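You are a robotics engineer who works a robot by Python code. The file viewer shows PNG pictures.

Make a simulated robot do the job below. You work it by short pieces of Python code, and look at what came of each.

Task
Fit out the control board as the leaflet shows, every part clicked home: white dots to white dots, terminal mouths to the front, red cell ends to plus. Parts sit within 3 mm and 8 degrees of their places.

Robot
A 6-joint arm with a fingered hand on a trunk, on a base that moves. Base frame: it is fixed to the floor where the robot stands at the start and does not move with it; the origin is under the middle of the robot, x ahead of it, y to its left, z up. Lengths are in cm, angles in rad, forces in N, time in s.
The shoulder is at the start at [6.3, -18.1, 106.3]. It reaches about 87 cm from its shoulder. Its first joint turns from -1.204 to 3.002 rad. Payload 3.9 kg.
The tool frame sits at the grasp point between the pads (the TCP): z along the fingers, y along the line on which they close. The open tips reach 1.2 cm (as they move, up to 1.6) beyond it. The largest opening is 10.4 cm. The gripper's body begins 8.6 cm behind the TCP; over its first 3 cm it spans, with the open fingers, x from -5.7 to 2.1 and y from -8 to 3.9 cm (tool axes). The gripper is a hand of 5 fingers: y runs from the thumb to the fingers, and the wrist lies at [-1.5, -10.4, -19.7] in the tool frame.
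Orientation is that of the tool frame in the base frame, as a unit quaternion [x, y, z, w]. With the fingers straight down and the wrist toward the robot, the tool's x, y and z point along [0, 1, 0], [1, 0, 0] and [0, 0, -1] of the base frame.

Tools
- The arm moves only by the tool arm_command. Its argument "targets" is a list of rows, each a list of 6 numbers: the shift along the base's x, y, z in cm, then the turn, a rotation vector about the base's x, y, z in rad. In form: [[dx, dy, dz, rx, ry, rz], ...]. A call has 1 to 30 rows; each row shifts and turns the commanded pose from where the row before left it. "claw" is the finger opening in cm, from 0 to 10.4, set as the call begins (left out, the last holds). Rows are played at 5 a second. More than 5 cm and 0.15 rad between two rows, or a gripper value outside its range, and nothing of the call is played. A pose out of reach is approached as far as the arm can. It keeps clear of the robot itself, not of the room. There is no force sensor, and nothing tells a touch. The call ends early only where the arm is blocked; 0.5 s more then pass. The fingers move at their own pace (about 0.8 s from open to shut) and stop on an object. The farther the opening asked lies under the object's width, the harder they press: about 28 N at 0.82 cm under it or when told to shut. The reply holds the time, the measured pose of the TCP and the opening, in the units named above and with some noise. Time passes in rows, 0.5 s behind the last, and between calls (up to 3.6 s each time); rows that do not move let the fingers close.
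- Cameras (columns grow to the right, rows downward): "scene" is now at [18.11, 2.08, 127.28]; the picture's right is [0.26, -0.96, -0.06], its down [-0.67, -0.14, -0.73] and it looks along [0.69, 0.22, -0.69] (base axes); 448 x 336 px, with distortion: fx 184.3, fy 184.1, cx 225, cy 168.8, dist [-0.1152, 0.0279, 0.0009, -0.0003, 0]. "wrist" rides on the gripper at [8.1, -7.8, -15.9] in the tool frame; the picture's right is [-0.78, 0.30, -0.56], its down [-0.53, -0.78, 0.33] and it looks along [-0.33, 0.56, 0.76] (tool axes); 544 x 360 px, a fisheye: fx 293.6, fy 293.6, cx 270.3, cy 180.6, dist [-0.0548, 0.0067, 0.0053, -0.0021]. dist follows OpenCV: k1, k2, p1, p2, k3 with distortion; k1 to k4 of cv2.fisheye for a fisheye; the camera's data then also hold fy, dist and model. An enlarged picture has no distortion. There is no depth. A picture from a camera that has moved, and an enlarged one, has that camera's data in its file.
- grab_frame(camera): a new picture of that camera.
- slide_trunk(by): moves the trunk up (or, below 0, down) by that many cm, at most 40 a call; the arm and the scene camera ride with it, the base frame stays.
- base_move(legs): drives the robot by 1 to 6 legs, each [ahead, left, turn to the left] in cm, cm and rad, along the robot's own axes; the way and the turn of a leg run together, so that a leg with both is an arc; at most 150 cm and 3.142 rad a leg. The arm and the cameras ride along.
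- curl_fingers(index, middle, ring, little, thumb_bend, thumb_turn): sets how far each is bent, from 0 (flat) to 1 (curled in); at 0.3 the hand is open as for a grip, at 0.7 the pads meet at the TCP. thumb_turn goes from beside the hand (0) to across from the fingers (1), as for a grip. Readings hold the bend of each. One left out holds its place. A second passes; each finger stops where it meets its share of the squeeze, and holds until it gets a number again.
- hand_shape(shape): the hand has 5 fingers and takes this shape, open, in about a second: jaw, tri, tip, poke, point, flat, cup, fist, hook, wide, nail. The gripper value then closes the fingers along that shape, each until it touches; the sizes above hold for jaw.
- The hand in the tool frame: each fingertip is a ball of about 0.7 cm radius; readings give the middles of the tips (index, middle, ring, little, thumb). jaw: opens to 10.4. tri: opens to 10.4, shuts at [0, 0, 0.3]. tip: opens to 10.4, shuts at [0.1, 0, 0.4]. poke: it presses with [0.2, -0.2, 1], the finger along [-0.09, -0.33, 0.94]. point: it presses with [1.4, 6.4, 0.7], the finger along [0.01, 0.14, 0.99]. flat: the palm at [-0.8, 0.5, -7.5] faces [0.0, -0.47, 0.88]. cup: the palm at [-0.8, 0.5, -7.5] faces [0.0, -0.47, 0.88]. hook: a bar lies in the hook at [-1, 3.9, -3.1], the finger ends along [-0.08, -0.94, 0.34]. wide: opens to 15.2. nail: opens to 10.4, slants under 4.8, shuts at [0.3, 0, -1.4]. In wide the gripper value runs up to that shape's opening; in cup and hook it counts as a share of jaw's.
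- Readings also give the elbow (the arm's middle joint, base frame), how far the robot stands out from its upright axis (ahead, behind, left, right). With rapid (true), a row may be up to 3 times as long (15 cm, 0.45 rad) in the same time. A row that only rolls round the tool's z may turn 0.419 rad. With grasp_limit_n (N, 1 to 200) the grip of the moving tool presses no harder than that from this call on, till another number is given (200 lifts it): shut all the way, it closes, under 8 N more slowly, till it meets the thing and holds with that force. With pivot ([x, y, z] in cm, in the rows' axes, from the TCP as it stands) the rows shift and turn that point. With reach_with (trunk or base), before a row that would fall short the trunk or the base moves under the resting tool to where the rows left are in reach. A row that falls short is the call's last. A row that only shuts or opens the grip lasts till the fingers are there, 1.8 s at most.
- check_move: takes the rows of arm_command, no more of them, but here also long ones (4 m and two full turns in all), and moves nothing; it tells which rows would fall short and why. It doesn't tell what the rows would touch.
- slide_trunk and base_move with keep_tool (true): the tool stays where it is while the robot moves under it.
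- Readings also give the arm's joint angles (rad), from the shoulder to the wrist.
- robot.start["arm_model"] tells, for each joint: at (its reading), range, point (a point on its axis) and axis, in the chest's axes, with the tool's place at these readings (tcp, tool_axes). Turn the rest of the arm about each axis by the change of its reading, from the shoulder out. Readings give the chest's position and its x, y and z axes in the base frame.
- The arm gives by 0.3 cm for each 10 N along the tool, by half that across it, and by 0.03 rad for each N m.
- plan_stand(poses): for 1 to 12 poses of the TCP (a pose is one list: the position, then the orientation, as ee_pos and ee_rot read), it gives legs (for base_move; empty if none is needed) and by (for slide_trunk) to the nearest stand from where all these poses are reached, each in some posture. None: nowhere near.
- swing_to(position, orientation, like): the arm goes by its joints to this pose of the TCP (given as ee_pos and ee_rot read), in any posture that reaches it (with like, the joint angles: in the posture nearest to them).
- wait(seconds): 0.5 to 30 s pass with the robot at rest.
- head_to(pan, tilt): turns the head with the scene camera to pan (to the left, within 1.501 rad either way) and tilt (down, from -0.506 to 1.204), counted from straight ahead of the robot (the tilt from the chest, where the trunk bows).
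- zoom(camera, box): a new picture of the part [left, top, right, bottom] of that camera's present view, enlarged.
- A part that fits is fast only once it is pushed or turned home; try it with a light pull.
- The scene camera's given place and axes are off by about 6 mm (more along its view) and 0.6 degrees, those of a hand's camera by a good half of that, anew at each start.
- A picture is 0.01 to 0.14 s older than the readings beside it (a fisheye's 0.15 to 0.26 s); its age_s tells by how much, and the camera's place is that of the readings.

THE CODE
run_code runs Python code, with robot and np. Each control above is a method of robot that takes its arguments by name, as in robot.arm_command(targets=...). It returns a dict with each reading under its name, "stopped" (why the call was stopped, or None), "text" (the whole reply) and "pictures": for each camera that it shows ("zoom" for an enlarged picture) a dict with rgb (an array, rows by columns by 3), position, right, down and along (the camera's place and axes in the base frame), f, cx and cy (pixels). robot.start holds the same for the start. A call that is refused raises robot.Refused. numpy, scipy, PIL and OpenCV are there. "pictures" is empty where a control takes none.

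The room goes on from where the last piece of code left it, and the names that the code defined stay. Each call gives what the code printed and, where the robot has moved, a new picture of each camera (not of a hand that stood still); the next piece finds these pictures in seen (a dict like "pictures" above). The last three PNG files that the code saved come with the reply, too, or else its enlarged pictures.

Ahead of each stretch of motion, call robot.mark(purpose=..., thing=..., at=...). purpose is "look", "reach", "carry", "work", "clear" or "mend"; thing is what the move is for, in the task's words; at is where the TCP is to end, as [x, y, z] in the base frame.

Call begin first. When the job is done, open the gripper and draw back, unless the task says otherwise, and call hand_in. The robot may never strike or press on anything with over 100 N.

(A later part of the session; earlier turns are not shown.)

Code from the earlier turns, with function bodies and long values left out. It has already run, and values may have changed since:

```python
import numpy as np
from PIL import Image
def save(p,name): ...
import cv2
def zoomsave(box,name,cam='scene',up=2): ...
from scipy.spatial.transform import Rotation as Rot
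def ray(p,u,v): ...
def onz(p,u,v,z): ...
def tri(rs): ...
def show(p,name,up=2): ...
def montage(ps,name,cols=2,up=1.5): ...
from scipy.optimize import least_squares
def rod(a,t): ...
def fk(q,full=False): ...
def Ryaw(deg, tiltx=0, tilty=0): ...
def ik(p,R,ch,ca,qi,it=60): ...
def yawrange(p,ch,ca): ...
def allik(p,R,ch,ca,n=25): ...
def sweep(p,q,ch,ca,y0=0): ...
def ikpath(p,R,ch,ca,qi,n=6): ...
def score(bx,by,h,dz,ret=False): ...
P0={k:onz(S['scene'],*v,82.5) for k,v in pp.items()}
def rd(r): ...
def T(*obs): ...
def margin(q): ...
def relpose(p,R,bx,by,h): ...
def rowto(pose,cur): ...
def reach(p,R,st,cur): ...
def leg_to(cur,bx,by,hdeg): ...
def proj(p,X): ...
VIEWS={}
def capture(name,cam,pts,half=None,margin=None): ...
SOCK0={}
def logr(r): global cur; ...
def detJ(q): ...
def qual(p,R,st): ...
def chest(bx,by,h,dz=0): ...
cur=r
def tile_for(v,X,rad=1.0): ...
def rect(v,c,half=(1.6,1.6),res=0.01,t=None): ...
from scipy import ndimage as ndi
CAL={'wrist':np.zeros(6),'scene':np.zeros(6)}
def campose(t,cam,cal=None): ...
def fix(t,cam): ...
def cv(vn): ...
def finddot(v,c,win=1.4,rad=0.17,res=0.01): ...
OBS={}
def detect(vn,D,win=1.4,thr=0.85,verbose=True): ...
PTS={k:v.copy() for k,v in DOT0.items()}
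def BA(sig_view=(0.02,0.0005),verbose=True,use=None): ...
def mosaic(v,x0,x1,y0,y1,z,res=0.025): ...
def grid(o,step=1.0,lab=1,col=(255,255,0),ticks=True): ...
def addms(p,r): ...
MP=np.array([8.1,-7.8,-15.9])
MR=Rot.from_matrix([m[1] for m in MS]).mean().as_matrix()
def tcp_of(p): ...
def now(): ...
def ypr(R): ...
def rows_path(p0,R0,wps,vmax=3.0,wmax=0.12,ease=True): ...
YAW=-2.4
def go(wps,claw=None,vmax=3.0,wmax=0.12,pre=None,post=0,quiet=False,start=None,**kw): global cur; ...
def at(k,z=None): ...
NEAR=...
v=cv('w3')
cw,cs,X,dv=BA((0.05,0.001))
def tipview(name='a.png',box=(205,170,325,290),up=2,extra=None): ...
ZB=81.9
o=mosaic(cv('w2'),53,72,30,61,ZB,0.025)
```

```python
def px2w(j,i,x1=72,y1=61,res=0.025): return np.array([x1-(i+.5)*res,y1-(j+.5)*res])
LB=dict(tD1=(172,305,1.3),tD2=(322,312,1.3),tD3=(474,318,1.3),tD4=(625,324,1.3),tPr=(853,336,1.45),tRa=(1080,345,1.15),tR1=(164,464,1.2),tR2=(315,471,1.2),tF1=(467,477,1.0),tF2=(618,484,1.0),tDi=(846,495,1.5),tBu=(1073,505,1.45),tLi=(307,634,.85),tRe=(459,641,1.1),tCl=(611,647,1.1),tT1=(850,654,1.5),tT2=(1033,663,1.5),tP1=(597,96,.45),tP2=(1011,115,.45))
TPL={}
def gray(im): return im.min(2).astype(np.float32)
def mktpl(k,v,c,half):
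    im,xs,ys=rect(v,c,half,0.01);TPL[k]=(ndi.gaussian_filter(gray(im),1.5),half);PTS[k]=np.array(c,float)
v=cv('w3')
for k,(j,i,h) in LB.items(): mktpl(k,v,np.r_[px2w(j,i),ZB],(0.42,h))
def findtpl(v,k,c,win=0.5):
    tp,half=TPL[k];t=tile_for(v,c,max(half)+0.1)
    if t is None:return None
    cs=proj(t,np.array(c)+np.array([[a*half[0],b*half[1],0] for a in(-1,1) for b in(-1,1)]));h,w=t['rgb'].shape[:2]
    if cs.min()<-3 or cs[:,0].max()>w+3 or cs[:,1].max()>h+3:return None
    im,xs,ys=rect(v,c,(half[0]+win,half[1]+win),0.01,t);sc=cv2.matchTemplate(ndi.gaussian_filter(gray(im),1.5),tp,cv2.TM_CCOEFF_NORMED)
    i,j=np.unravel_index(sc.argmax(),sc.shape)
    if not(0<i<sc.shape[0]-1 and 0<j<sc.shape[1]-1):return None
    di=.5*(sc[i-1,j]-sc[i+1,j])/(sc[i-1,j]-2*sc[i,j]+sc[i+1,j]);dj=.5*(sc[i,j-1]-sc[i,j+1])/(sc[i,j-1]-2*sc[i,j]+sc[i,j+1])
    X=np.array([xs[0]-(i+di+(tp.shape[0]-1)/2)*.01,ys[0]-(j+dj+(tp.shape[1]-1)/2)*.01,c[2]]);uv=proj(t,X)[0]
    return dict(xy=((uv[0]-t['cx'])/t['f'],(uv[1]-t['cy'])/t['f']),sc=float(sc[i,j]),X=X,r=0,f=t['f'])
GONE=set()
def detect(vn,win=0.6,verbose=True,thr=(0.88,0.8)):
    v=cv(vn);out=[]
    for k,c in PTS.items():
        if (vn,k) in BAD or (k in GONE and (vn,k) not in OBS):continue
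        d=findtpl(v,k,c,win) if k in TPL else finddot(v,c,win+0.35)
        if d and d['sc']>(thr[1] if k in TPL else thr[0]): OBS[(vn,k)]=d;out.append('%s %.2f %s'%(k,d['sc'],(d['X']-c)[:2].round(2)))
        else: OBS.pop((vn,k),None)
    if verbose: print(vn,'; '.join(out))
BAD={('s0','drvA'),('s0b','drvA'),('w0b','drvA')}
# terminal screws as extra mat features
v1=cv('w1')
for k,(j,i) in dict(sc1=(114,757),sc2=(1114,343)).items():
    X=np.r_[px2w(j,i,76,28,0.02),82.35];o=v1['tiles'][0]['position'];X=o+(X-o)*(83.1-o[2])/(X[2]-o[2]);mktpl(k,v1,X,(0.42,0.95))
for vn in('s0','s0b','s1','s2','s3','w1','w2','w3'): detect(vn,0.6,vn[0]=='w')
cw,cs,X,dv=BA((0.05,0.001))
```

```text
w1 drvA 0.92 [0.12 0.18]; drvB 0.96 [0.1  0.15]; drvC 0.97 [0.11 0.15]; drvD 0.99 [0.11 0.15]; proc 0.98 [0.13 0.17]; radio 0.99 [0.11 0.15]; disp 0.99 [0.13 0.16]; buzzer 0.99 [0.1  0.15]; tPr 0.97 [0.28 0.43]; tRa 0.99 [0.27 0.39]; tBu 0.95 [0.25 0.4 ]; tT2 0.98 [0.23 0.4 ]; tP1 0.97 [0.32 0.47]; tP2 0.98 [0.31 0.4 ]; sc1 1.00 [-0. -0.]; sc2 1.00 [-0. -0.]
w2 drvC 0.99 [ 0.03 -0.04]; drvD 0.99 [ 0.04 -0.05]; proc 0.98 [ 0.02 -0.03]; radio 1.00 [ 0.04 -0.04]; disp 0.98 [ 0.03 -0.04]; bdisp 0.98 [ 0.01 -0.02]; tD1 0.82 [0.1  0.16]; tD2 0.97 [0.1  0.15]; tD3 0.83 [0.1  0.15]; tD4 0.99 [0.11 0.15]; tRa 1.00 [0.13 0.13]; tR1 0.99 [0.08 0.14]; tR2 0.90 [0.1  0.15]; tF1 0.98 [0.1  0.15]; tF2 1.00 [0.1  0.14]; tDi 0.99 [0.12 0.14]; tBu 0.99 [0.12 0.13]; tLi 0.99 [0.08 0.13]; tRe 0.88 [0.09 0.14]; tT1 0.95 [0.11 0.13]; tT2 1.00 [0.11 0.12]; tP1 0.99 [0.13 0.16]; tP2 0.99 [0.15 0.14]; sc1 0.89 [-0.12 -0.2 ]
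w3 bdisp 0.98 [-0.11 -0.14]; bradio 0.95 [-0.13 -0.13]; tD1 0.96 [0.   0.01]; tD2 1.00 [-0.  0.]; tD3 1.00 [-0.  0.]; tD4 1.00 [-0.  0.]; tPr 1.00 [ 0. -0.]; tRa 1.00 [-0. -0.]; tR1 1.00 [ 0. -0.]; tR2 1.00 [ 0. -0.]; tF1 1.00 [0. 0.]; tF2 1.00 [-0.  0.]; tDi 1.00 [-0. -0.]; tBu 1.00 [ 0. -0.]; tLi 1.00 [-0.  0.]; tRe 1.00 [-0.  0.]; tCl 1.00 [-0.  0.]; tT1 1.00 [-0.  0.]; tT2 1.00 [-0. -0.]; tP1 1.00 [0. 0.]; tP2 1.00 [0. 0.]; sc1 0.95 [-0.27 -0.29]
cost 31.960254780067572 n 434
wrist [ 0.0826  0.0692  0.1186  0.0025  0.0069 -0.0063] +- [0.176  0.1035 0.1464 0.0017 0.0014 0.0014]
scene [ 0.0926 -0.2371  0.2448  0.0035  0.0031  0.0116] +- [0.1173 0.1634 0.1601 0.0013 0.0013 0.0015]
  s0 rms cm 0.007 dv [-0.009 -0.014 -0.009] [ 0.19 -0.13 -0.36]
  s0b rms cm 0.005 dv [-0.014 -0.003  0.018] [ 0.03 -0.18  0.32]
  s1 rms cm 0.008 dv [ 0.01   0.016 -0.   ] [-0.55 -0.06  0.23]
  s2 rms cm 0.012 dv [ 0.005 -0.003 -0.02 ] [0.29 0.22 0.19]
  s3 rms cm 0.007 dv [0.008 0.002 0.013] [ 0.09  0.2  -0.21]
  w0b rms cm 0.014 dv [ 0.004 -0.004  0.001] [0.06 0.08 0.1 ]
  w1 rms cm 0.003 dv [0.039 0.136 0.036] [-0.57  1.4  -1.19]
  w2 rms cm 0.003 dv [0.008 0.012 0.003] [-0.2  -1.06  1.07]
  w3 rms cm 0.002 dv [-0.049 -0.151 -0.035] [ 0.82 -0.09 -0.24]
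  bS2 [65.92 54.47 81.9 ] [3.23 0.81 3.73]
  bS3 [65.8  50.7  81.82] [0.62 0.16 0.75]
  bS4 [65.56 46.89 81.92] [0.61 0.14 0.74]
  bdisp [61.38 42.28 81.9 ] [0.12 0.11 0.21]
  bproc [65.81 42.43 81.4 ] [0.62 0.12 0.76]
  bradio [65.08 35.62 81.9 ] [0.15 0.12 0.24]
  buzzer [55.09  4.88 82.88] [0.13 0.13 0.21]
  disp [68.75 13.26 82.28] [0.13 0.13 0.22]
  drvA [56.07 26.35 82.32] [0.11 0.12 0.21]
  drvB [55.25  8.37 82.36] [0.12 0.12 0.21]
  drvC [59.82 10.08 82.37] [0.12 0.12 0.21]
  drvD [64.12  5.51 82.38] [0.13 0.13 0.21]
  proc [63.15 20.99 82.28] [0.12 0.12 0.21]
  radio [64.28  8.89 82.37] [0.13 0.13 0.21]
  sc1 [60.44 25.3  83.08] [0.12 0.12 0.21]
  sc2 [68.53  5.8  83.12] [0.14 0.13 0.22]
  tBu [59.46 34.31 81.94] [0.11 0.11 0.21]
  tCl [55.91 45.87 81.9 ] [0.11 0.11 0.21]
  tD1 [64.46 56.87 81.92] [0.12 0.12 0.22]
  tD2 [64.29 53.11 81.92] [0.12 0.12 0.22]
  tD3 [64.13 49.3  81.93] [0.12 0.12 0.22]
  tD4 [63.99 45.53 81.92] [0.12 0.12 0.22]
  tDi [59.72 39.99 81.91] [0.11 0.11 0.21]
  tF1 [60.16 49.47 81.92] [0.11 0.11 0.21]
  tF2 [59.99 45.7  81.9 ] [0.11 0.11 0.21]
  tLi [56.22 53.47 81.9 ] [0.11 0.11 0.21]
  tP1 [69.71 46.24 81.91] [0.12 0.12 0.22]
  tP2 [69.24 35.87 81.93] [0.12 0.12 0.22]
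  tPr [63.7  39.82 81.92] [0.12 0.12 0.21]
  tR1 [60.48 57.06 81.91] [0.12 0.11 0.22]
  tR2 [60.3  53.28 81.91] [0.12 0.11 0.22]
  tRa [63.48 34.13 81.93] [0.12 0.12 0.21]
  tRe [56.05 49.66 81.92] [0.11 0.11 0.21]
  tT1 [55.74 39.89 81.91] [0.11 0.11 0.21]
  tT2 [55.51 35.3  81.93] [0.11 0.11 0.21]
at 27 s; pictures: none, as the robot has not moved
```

```python
DV={}
def commit(res):
    cw,cs,X,dv=res;CAL['wrist']=cw;CAL['scene']=cs;PTS.update(X);DV.update(dv)
commit((cw,cs,X,dv))
def fixv(t,vn):
    cam=VIEWS[vn]['cam'];o,R=campose(VIEWS[vn]['tiles'][0],cam,CAL[cam]+DV.get(vn,0));d=dict(t);d.update(position=o,right=R[:,0],down=R[:,1],along=R[:,2]);return d
def cv(vn):
    v=VIEWS[vn];return dict(cam=v['cam'],tiles=[fixv(t,vn) for t in v['tiles']],full=fixv(v['full'],vn))
for k in('bS2','bS3','bS4','bproc','bS1'):
    o=cv('s2')['tiles'][0]['position'];PTS[k]=o+(PTS[k]-o)*(81.91-o[2])/(PTS[k][2]-o[2])
def Rz(d): return Rot.from_euler('z',d,degrees=True).as_matrix()
def corners(c,hx,hy,yaw,z=None):
    c=np.array(c,float);
    if z is not None:c=np.r_[c[:2],z]
    return c+np.array([[hx,hy,0],[hx,-hy,0],[-hx,-hy,0],[-hx,hy,0]])@Rz(yaw).T
def draw(t,polys=(),ticks=(),up=2,crop=None,circles=()):
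    im=cv2.resize(np.asarray(t['rgb']).astype(np.uint8),None,fx=up,fy=up,interpolation=cv2.INTER_CUBIC)
    P=lambda X:((proj(t,X)+.5)*up-.5)
    for pl in polys: cv2.polylines(im,[np.round(P(pl)*16).astype(np.int32)],True,(255,0,0),1,cv2.LINE_AA,4)
    for xy,zs in ticks:
        for z in zs:
            u=P(np.r_[xy[:2],z])[0];cv2.circle(im,tuple(np.round(u*16).astype(int)),20,(255,255,0),-1,cv2.LINE_AA,4)
            if abs(z*2-round(z*2))<1e-6:cv2.putText(im,'%g'%z,(int(u[0])+4,int(u[1])+14),0,0.4,(255,255,0),1,cv2.LINE_AA)
    for X,rad in circles:
        u=P(X)[0];cv2.circle(im,tuple(np.round(u*16).astype(int)),int(16*rad*t['f']*up/((X-t['position'])@t['along'])),(0,255,255),1,cv2.LINE_AA,4)
    if crop is not None:
        u=P(crop[0])[0];h=int(crop[1]*t['f']*up/((np.array(crop[0])-t['position'])@t['along']))
        im=cv2.getRectSubPix(im,(2*h,2*h),(float(round(u[0]))-.5,float(round(u[1]))-.5))
    return im
def edgepts(v,c,hx,hy,yaw,sides,win,score,n=9,span=0.8):
    """returns per side offsets (along, normal) of the best edge; sides 0:+x 1:-y 2:-x 3:+y"""
    t=tile_for(v,c,max(hx,hy)+0.2);img=np.asarray(t['rgb']).astype(np.float32);out=[]
    for s in sides:
        nv=np.array([[1,0,0],[0,-1,0],[-1,0,0],[0,1,0]][s],float);tv=np.array([-nv[1],nv[0],0]);hn,ht=(hx,hy) if s%2==0 else (hy,hx)
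        d=np.arange(-win,win,0.004)
        for a in np.linspace(-span,span,n)*ht:
            aa=np.linspace(-1,1,5)*span*ht/n
            L=(hn+d)[:,None,None]*nv+(a+aa)[None,:,None]*tv;W=np.array(c)+L.reshape(-1,3)@Rz(yaw).T
            uv=proj(t,W).astype(np.float32).reshape(len(d),5,2);pr=cv2.remap(img,uv[...,0],uv[...,1],cv2.INTER_CUBIC).mean(1)
            g=score(pr);k=g[3:-3].argmax()+3
            out.append((s,(np.array(c)+Rz(yaw)@((hn+d[k])*nv+a*tv))[:2],g[k]))
    return out
def sc_fall(fn): return lambda pr:-ndi.gaussian_filter1d(fn(pr),4,order=1)
def sc_any(pr): return np.linalg.norm(ndi.gaussian_filter1d(pr,4,axis=0,order=1),axis=1)
def fitrect(E,c,hx,hy,yaw,fixsize=False,fixyaw=False):
    S_=np.array([e[0] for e in E]);Pn=np.array([e[1] for e in E]);NV=np.array([[1,0],[0,-1],[-1,0],[0,1]])[S_]
    def res(x):
        L=(Pn-x[:2])@Rz(x[4])[:2,:2];r=(L*NV).sum(1)-np.where(S_%2==0,x[2],x[3])
        return np.r_[r,(x[2:4]-[hx,hy])*(100 if fixsize else .01),(x[4]-yaw)*(10 if fixyaw else 1e-4),(x[:2]-c[:2])*1e-3]
    s=least_squares(res,[c[0],c[1],hx,hy,yaw],loss='cauchy',f_scale=0.01);r=res(s.x)[:len(E)]
    return s.x,np.median(np.abs(r)),(np.abs(r)<0.02).mean()
purple=lambda pr:(pr[:,2]+pr[:,0])/2-pr[:,1]
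for vn,k,dy in(('w3','drvA',-.65),('w2','drvA',-.65),('w1','drvA',-.65),('w1','drvB',.65),('w1','drvC',-.65),('w2','drvC',-.65),('w1','drvD',-.65)):
    c=PTS[k]+Rz(YAW)@[0,dy,0];E=edgepts(cv(vn),c,.88,1.1,YAW,range(4),0.2,sc_fall(purple));x,m,fr=fitrect(E,c,.88,1.1,YAW);print(vn,k,x.round(3),round(m,4),fr,(x[:2]-PTS[k][:2]).round(3))
c=PTS['drvA']+Rz(YAW)@[0,-.65,0];t=tile_for(cv('w3'),c);cn=corners(c,.85,1.1,YAW)
Image.fromarray(draw(t,[cn],[(cn[3],np.arange(80.9,82.41,0.1).round(1))],4,(c-[0,0,.4],2.0))).save('a.png')
```

```text
w3 drvA [56.01  25.702  0.868  1.09  -2.679] 0.0015 1.0 [-0.058 -0.644]
w2 drvA [56.017 25.684  0.864  1.094 -2.59 ] 0.0014 1.0 [-0.051 -0.662]
w1 drvA [56.018 25.663  0.864  1.108 -2.576] 0.0011 1.0 [-0.051 -0.683]
w1 drvB [55.27   9.048  0.865  1.103 -2.527] 0.0011 1.0 [0.018 0.676]
w1 drvC [59.77   9.443  0.874  1.102 -2.404] 0.0021 1.0 [-0.054 -0.634]
w2 drvC [59.774  9.455  0.866  1.1   -2.541] 0.0023 1.0 [-0.05  -0.623]
w1 drvD [64.02   4.877  0.853  1.099 -2.769] 0.0026 0.8333333333333334 [-0.099 -0.629]
at 27 s; pictures: a.png
```

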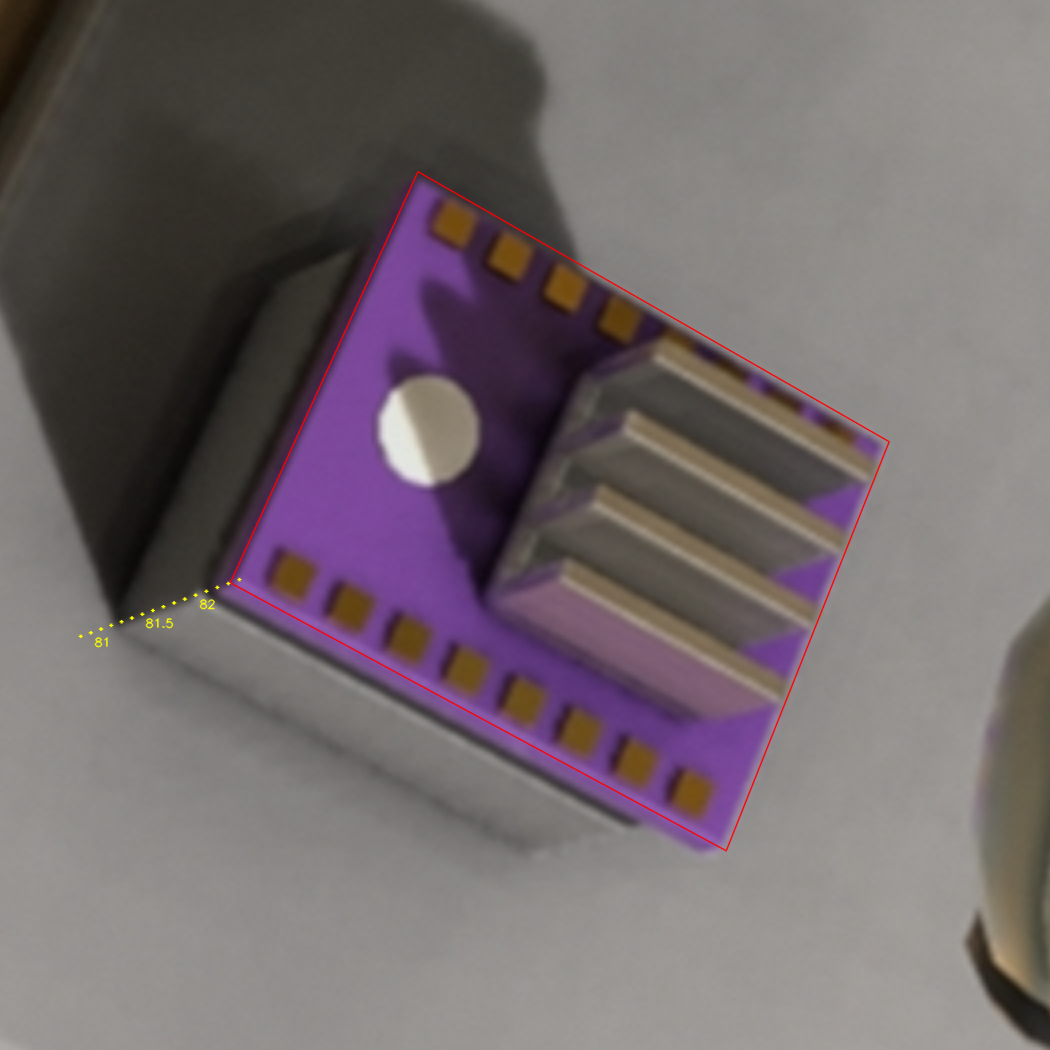

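```python
TC=-MR.T@MP   # TCP in camera frame, nominal
DEL=np.zeros(3)
def hand(t):
    Rc=np.c_[t['right'],t['down'],t['along']];return t['position']+Rc@(TC+DEL),Rc@MR.T
def tipview(name='a.png',box=(225,185,305,285),up=2):
    t=robot.zoom(camera='wrist',box=list(box))['pictures']['zoom'];p,R=hand(t)
    Image.fromarray(draw(t,up=up,circles=[(p+R@cur['fingertips'][i],0.7) for i in(0,4)]+[(p,0.05)])).save(name);return t
t=tipview();print(t['f'],TC,hand(cv('w3')['full'])[0])
```

```text
1497.5 [-0.26448702  3.54541925 19.14732485] [56.11636771 25.67014794 88.55503566]
at 27 s; pictures: a.png
```

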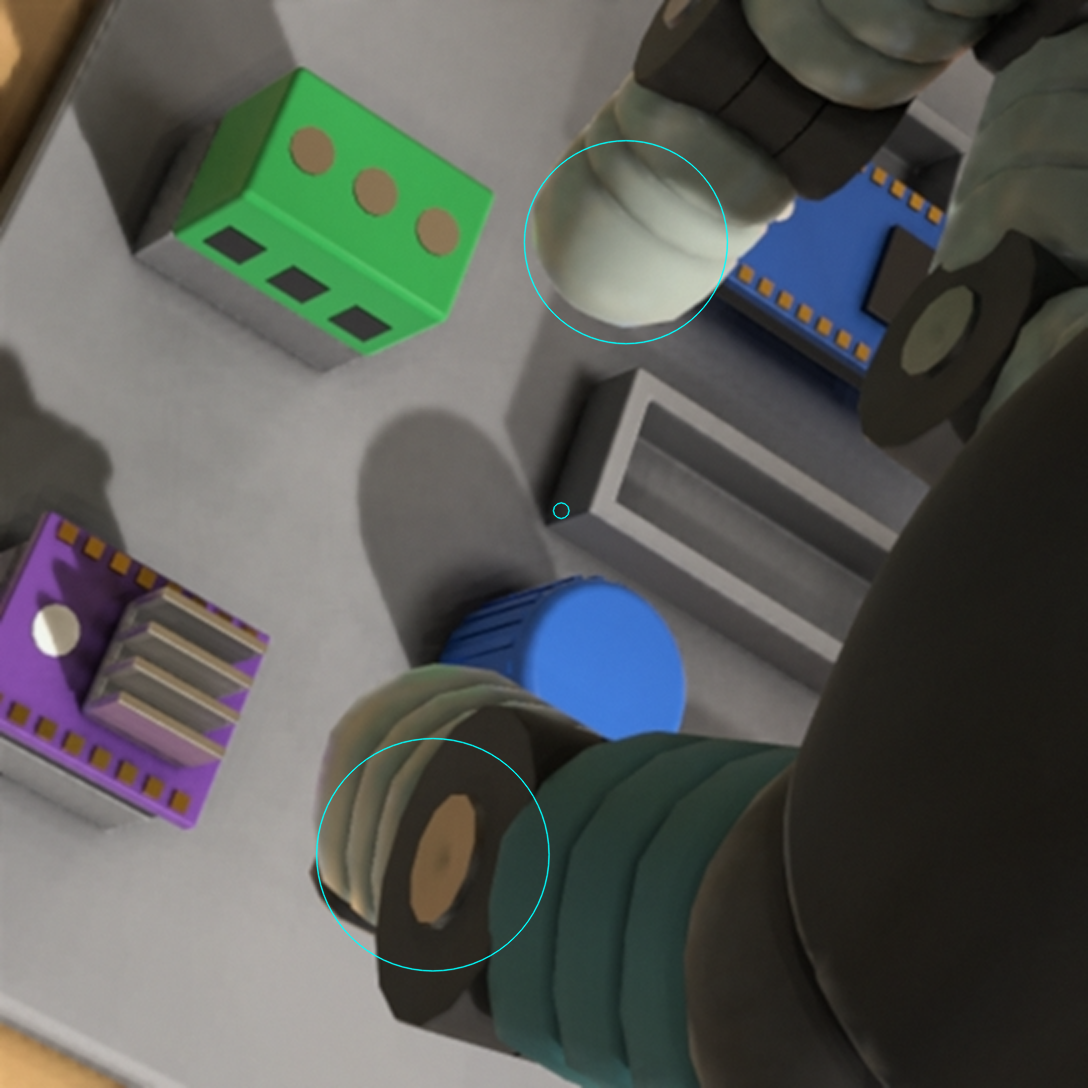

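```python
def pnp(vn,verbose=True):
    ob=[(k,o) for (v,k),o in OBS.items() if v==vn]
    cam=VIEWS[vn]['cam'];t=VIEWS[vn]['tiles'][0]
    if not ob: DV[vn]=np.zeros(6);print('no features');return
    X=np.array([PTS[k] for k,_ in ob]);xy=np.array([o['xy'] for _,o in ob])
    def res(d,ret=False):
        o,R=campose(t,cam,CAL[cam]+d);pc=(X-o)@R;e=pc[:,:2]/pc[:,2:]-xy
        if ret:return e*pc[:,2:]
        return np.r_[e.ravel()/3e-4,d[:3]/0.12,d[3:]/0.0015]
    s=least_squares(res,np.zeros(6),loss='soft_l1',f_scale=2,x_scale=[.1]*3+[.002]*3);DV[vn]=s.x;e=res(s.x,True)
    if verbose:print(vn,'n',len(ob),'rms %.3f max %.3f'%(np.sqrt((e**2).mean()),np.abs(e).max()),'dv',s.x[:3].round(2),(s.x[3:]*1e3).round(1))
NV_=[3];LAST=['w3']
def look(extra=(),feats=True,half=None):
    """pictures from where the hand stands; returns view name and TCP pose in the map frame"""
    NV_[0]+=1;vn='w%d'%NV_[0]
    capture(vn,'wrist',list(extra),half=half,margin=2.0)
    if feats: capture(vn,'wrist',[PTS[k] for k in PTS if k not in GONE and k[0]!='b'],half=60,margin=1.6)
    DV[vn]=DV[LAST[0]].copy();detect(vn,0.5,False);pnp(vn,False);detect(vn,0.25,False);pnp(vn)
    LAST[0]=vn;p,R=hand(cv(vn)['full']);print('  map tcp',p.round(3),ypr(R));return vn,p,R
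def here(): return hand(cv(LAST[0])['full'])
cA=PTS['drvA']+Rz(-2.55)@[0,-.67,0];YAW=-2.55
robot.mark(purpose='reach',thing='first driver',at=[55.95,25.68,82.5])
go([((cA[0]-0.1,cA[1],84.0),Ryaw(YAW),2.5),((cA[0]-0.1,cA[1],82.55),Ryaw(YAW),0.8)],start=here())
vn,p,R=look([cA]);tipview();
```

```text
t 27.8 rows 4 tcp [55.84 25.85 82.42] [-2.84  0.23  0.21] ee [55.95, 25.75, 82.72] w 2.82 tips [-0.03, 2.26, 0.42] [-0.01, -2.4, 0.39] q [ 0.09  0.24  0.    1.82 -0.01 -1.29  0.42]
w4 n 18 rms 0.004 max 0.013 dv [0.22 0.03 0.03] [-0.4 -1.4  0.7]
  map tcp [55.996 25.43  82.513] [-2.63  0.1  -0.18]
at 28 s; pictures: scene, wrist, a.png
```

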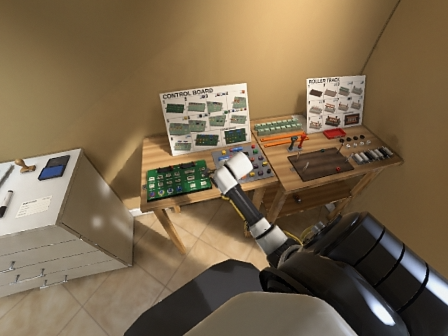

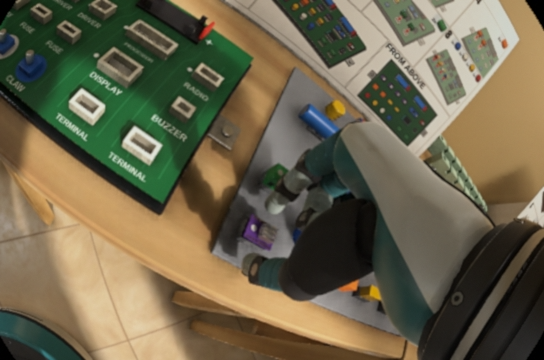

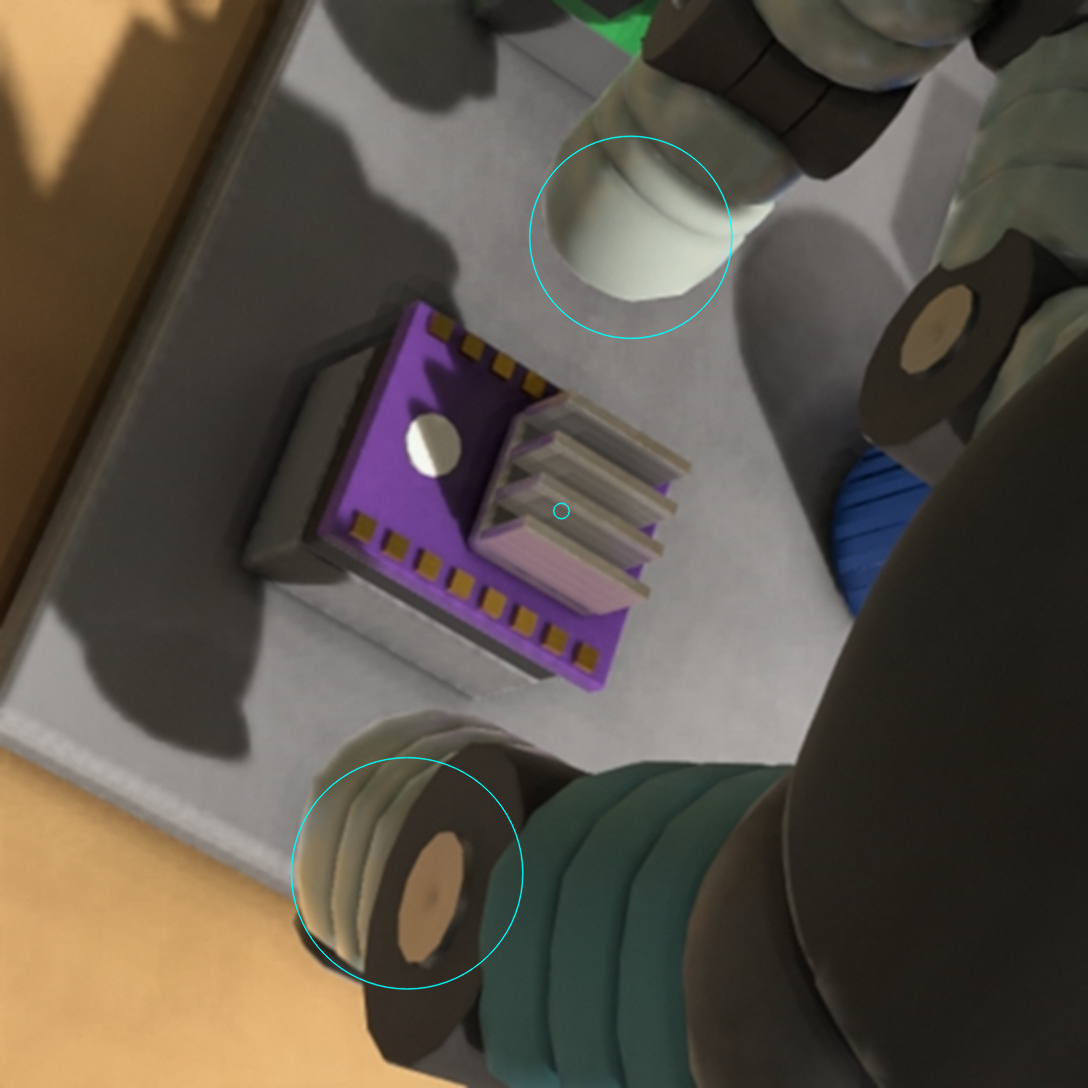

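```python
def shift(rows,claw=None,**kw):
    global cur
    a=dict(targets=[list(map(float,np.r_[r_,np.zeros(6-len(r_))])) for r_ in rows],**kw)
    if claw is not None:a['claw']=claw
    cur=robot.arm_command(**a)
    if cur['stopped'] or 'short' in cur['text']:print('!!',cur['text'])
    print('t',cur['time_s'],'ee',cur['ee_pos'],ypr(Rot.from_quat(cur['ee_rot']).as_matrix()),'w',cur['width'],'tips',cur['fingertips'][0],cur['fingertips'][4])
    return cur
shift([[0,0.22,0]])
shift([[0,0,0]],claw=0,grasp_limit_n=15)
vn,p,R=look([cA]);tipview();print(cur['text'])
```

```text
t 28.5 ee [55.94, 26.12, 82.58] [-2.92  0.16  0.17] w 2.82 tips [-0.03, 2.26, 0.42] [-0.01, -2.4, 0.39]
t 30.0 ee [56.02, 26.11, 82.88] [-2.92 -0.    0.16] w 0.91 tips [0.09, 0.93, 0.34] [0.01, -1.01, 0.18]
w5 n 19 rms 0.004 max 0.012 dv [0.03 0.09 0.16] [-0.4 -2.   0.5]
  map tcp [56.001 25.695 82.726] [-2.65 -0.21 -0.19]
time_s: 30.0
ee_pos: [56.02, 26.11, 82.88]
ee_rot: [0.725, 0.689, 0.001, -0.001]
width: 0.91
shape: tip
bend: [0.69, 0.97, 0.98, 0.99, 0.67, 1.0]
fingertips: [[0.09, 0.93, 0.34], [-0.77, -0.33, -5.22], [-2.5, -0.71, -6.02], [-3.6, -0.76, -6.67], [0.01, -1.01, 0.18]]
joint angles: [0.091, 0.229, 0.0, 1.826, -0.016, -1.29, 0.412]
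elbow: [15.53, 21.08, 94.76]
joints allow a turn about the tool's z of: [1.745, -2.094]
trunk travel left (down, up): [-36.9, 8.8]
robot x, y, heading: [1.37, 43.66, 0.305]
stands out: [51.0, 29.4, 28.4, 39.6]
chest position: [-0.71, 42.48, 126.6]
chest axes: [[0.9533, 0.3011, -0.022], [-0.3011, 0.9536, 0.0022], [0.0217, 0.0045, 0.9998]]
head pan, tilt: [-0.599, 0.848]
at 30 s; pictures: scene, wrist, a.png
```

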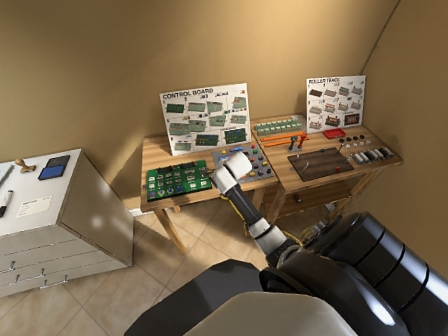

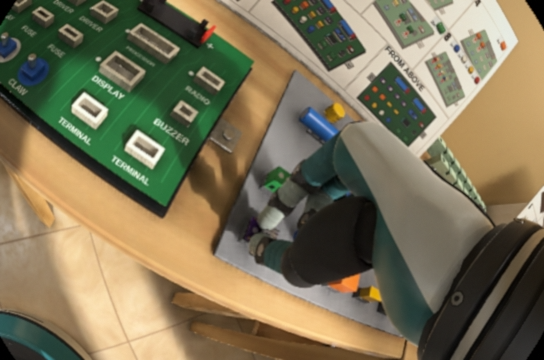

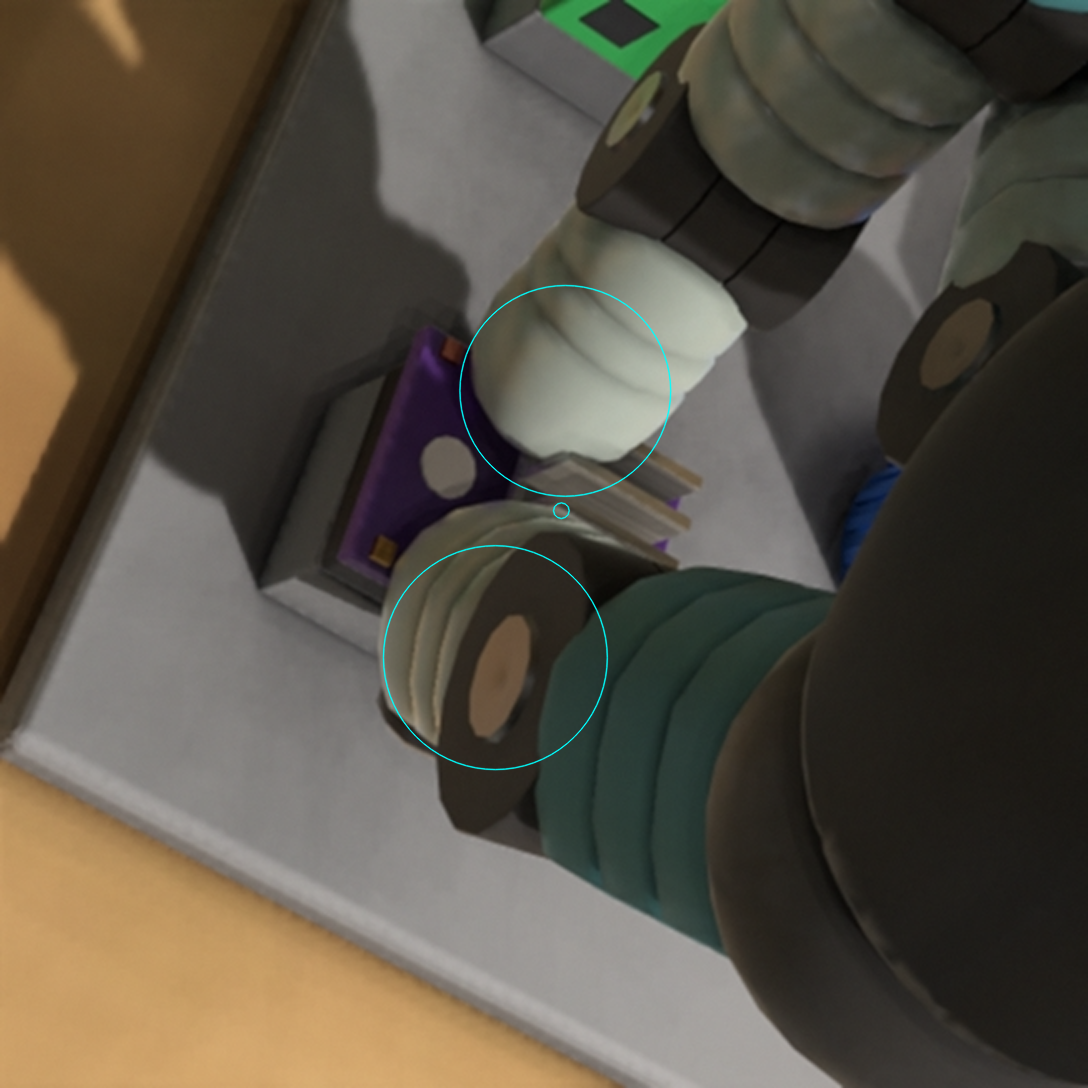

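```python
capture('s4','scene',[[56,25.7,84]]);DV['s4']=np.zeros(6)
t=cv('s4')['tiles'][0];Image.fromarray(draw(t,up=3,circles=[(p+R@cur['fingertips'][i],0.7) for i in(0,4)])).save('a.png')
o=mosaic(cv('w4'),52,64,22,32,81.1,0.012);Image.fromarray(grid(o,0.5)).save('b.png')
o=mosaic(cv('w3'),52,64,20,32,81.1,0.012);Image.fromarray(grid(o,0.5)).save('c.png')
```

```text
at 30 s; pictures: a.png, b.png, c.png
```

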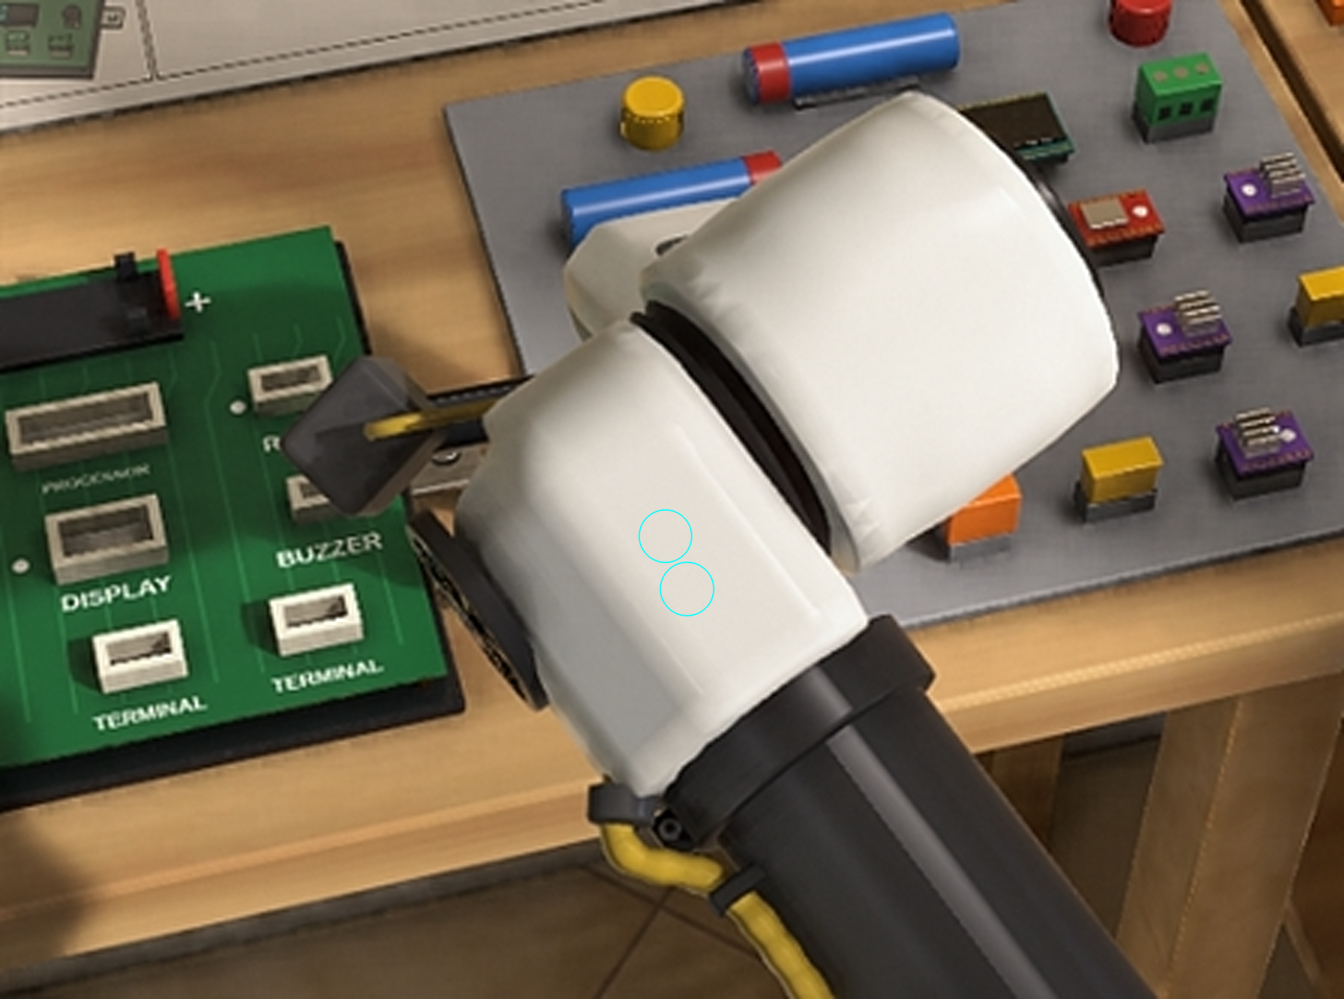

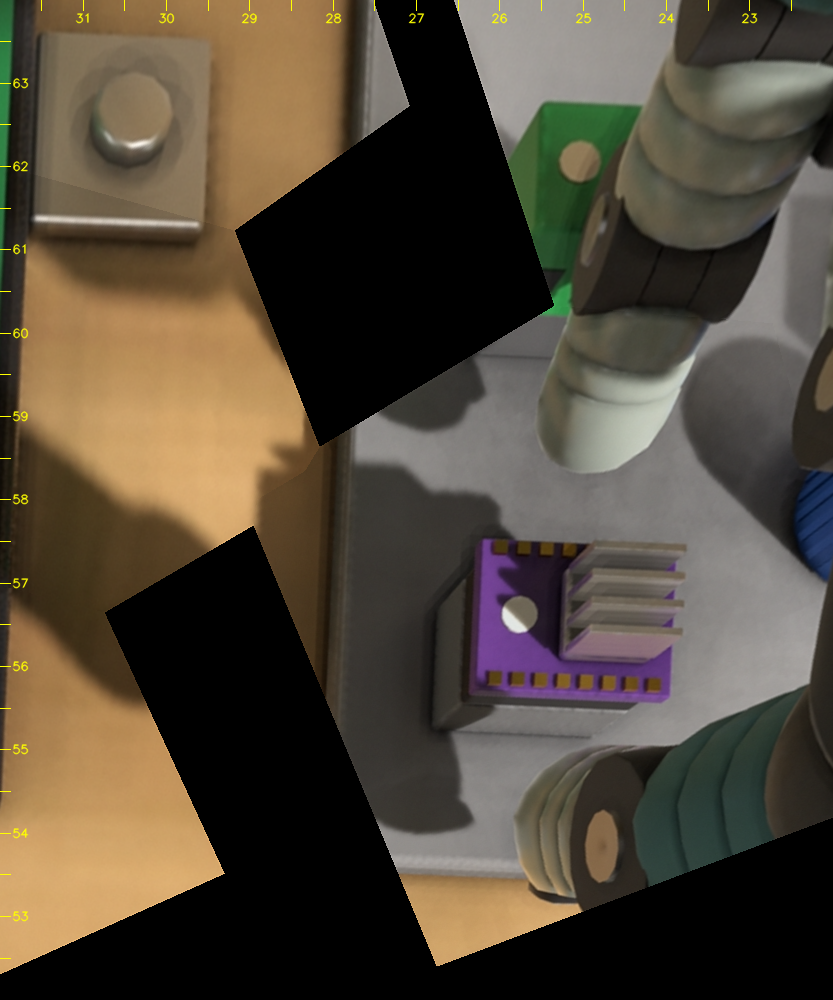

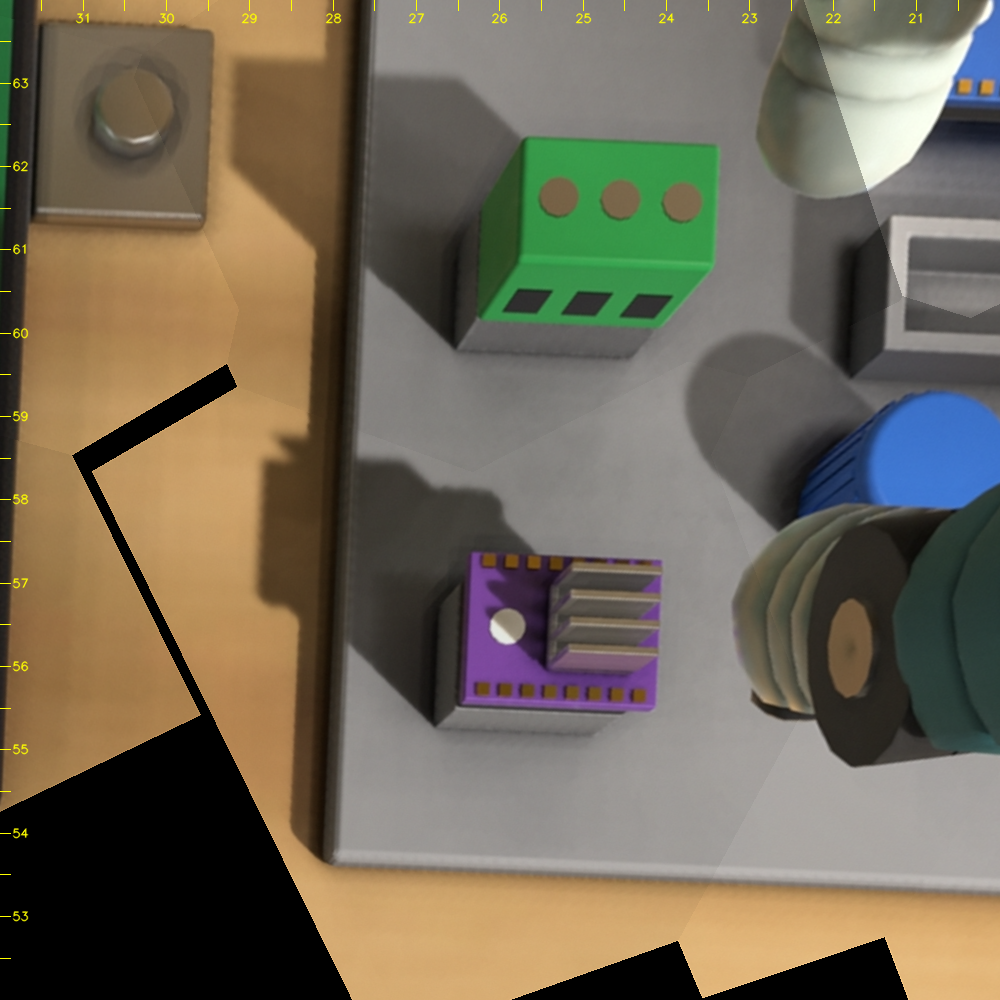

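```python
robot.mark(purpose='mend',thing='first driver',at=[55.98,25.68,82.0])
shift([[0,0,0],[0,0,0],[0,0,-0.25],[0,0,-0.27]],claw=3.0)
vn,p,R=look([cA]);tipview('a.png')
shift([[0,0,0]],claw=0,grasp_limit_n=15)
vn,p,R=look([cA]);tipview('b.png');
```

```text
t 31.7 ee [55.88, 26.21, 82.27] [-2.92  0.07  0.25] w 2.93 tips [0.02, 2.23, 0.42] [0.08, -2.34, 0.3]
w6 n 19 rms 0.004 max 0.013 dv [ 0.28 -0.09 -0.07] [ 0.  -1.5 -0.2]
  map tcp [55.986 25.743 82.3  ] [-2.63 -0.06 -0.18]
t 33.4 ee [55.88, 26.19, 82.23] [-3.    0.24  0.09] w 1.33 tips [0.28, 1.25, 0.42] [-0.08, -1.2, 0.19]
w7 n 19 rms 0.004 max 0.012 dv [0.21 0.01 0.15] [-0.5 -2.1 -0.6]
  map tcp [55.997 25.66  82.011] [-2.66  0.01 -0.21]
at 33 s; pictures: scene, wrist, a.png, b.png
```

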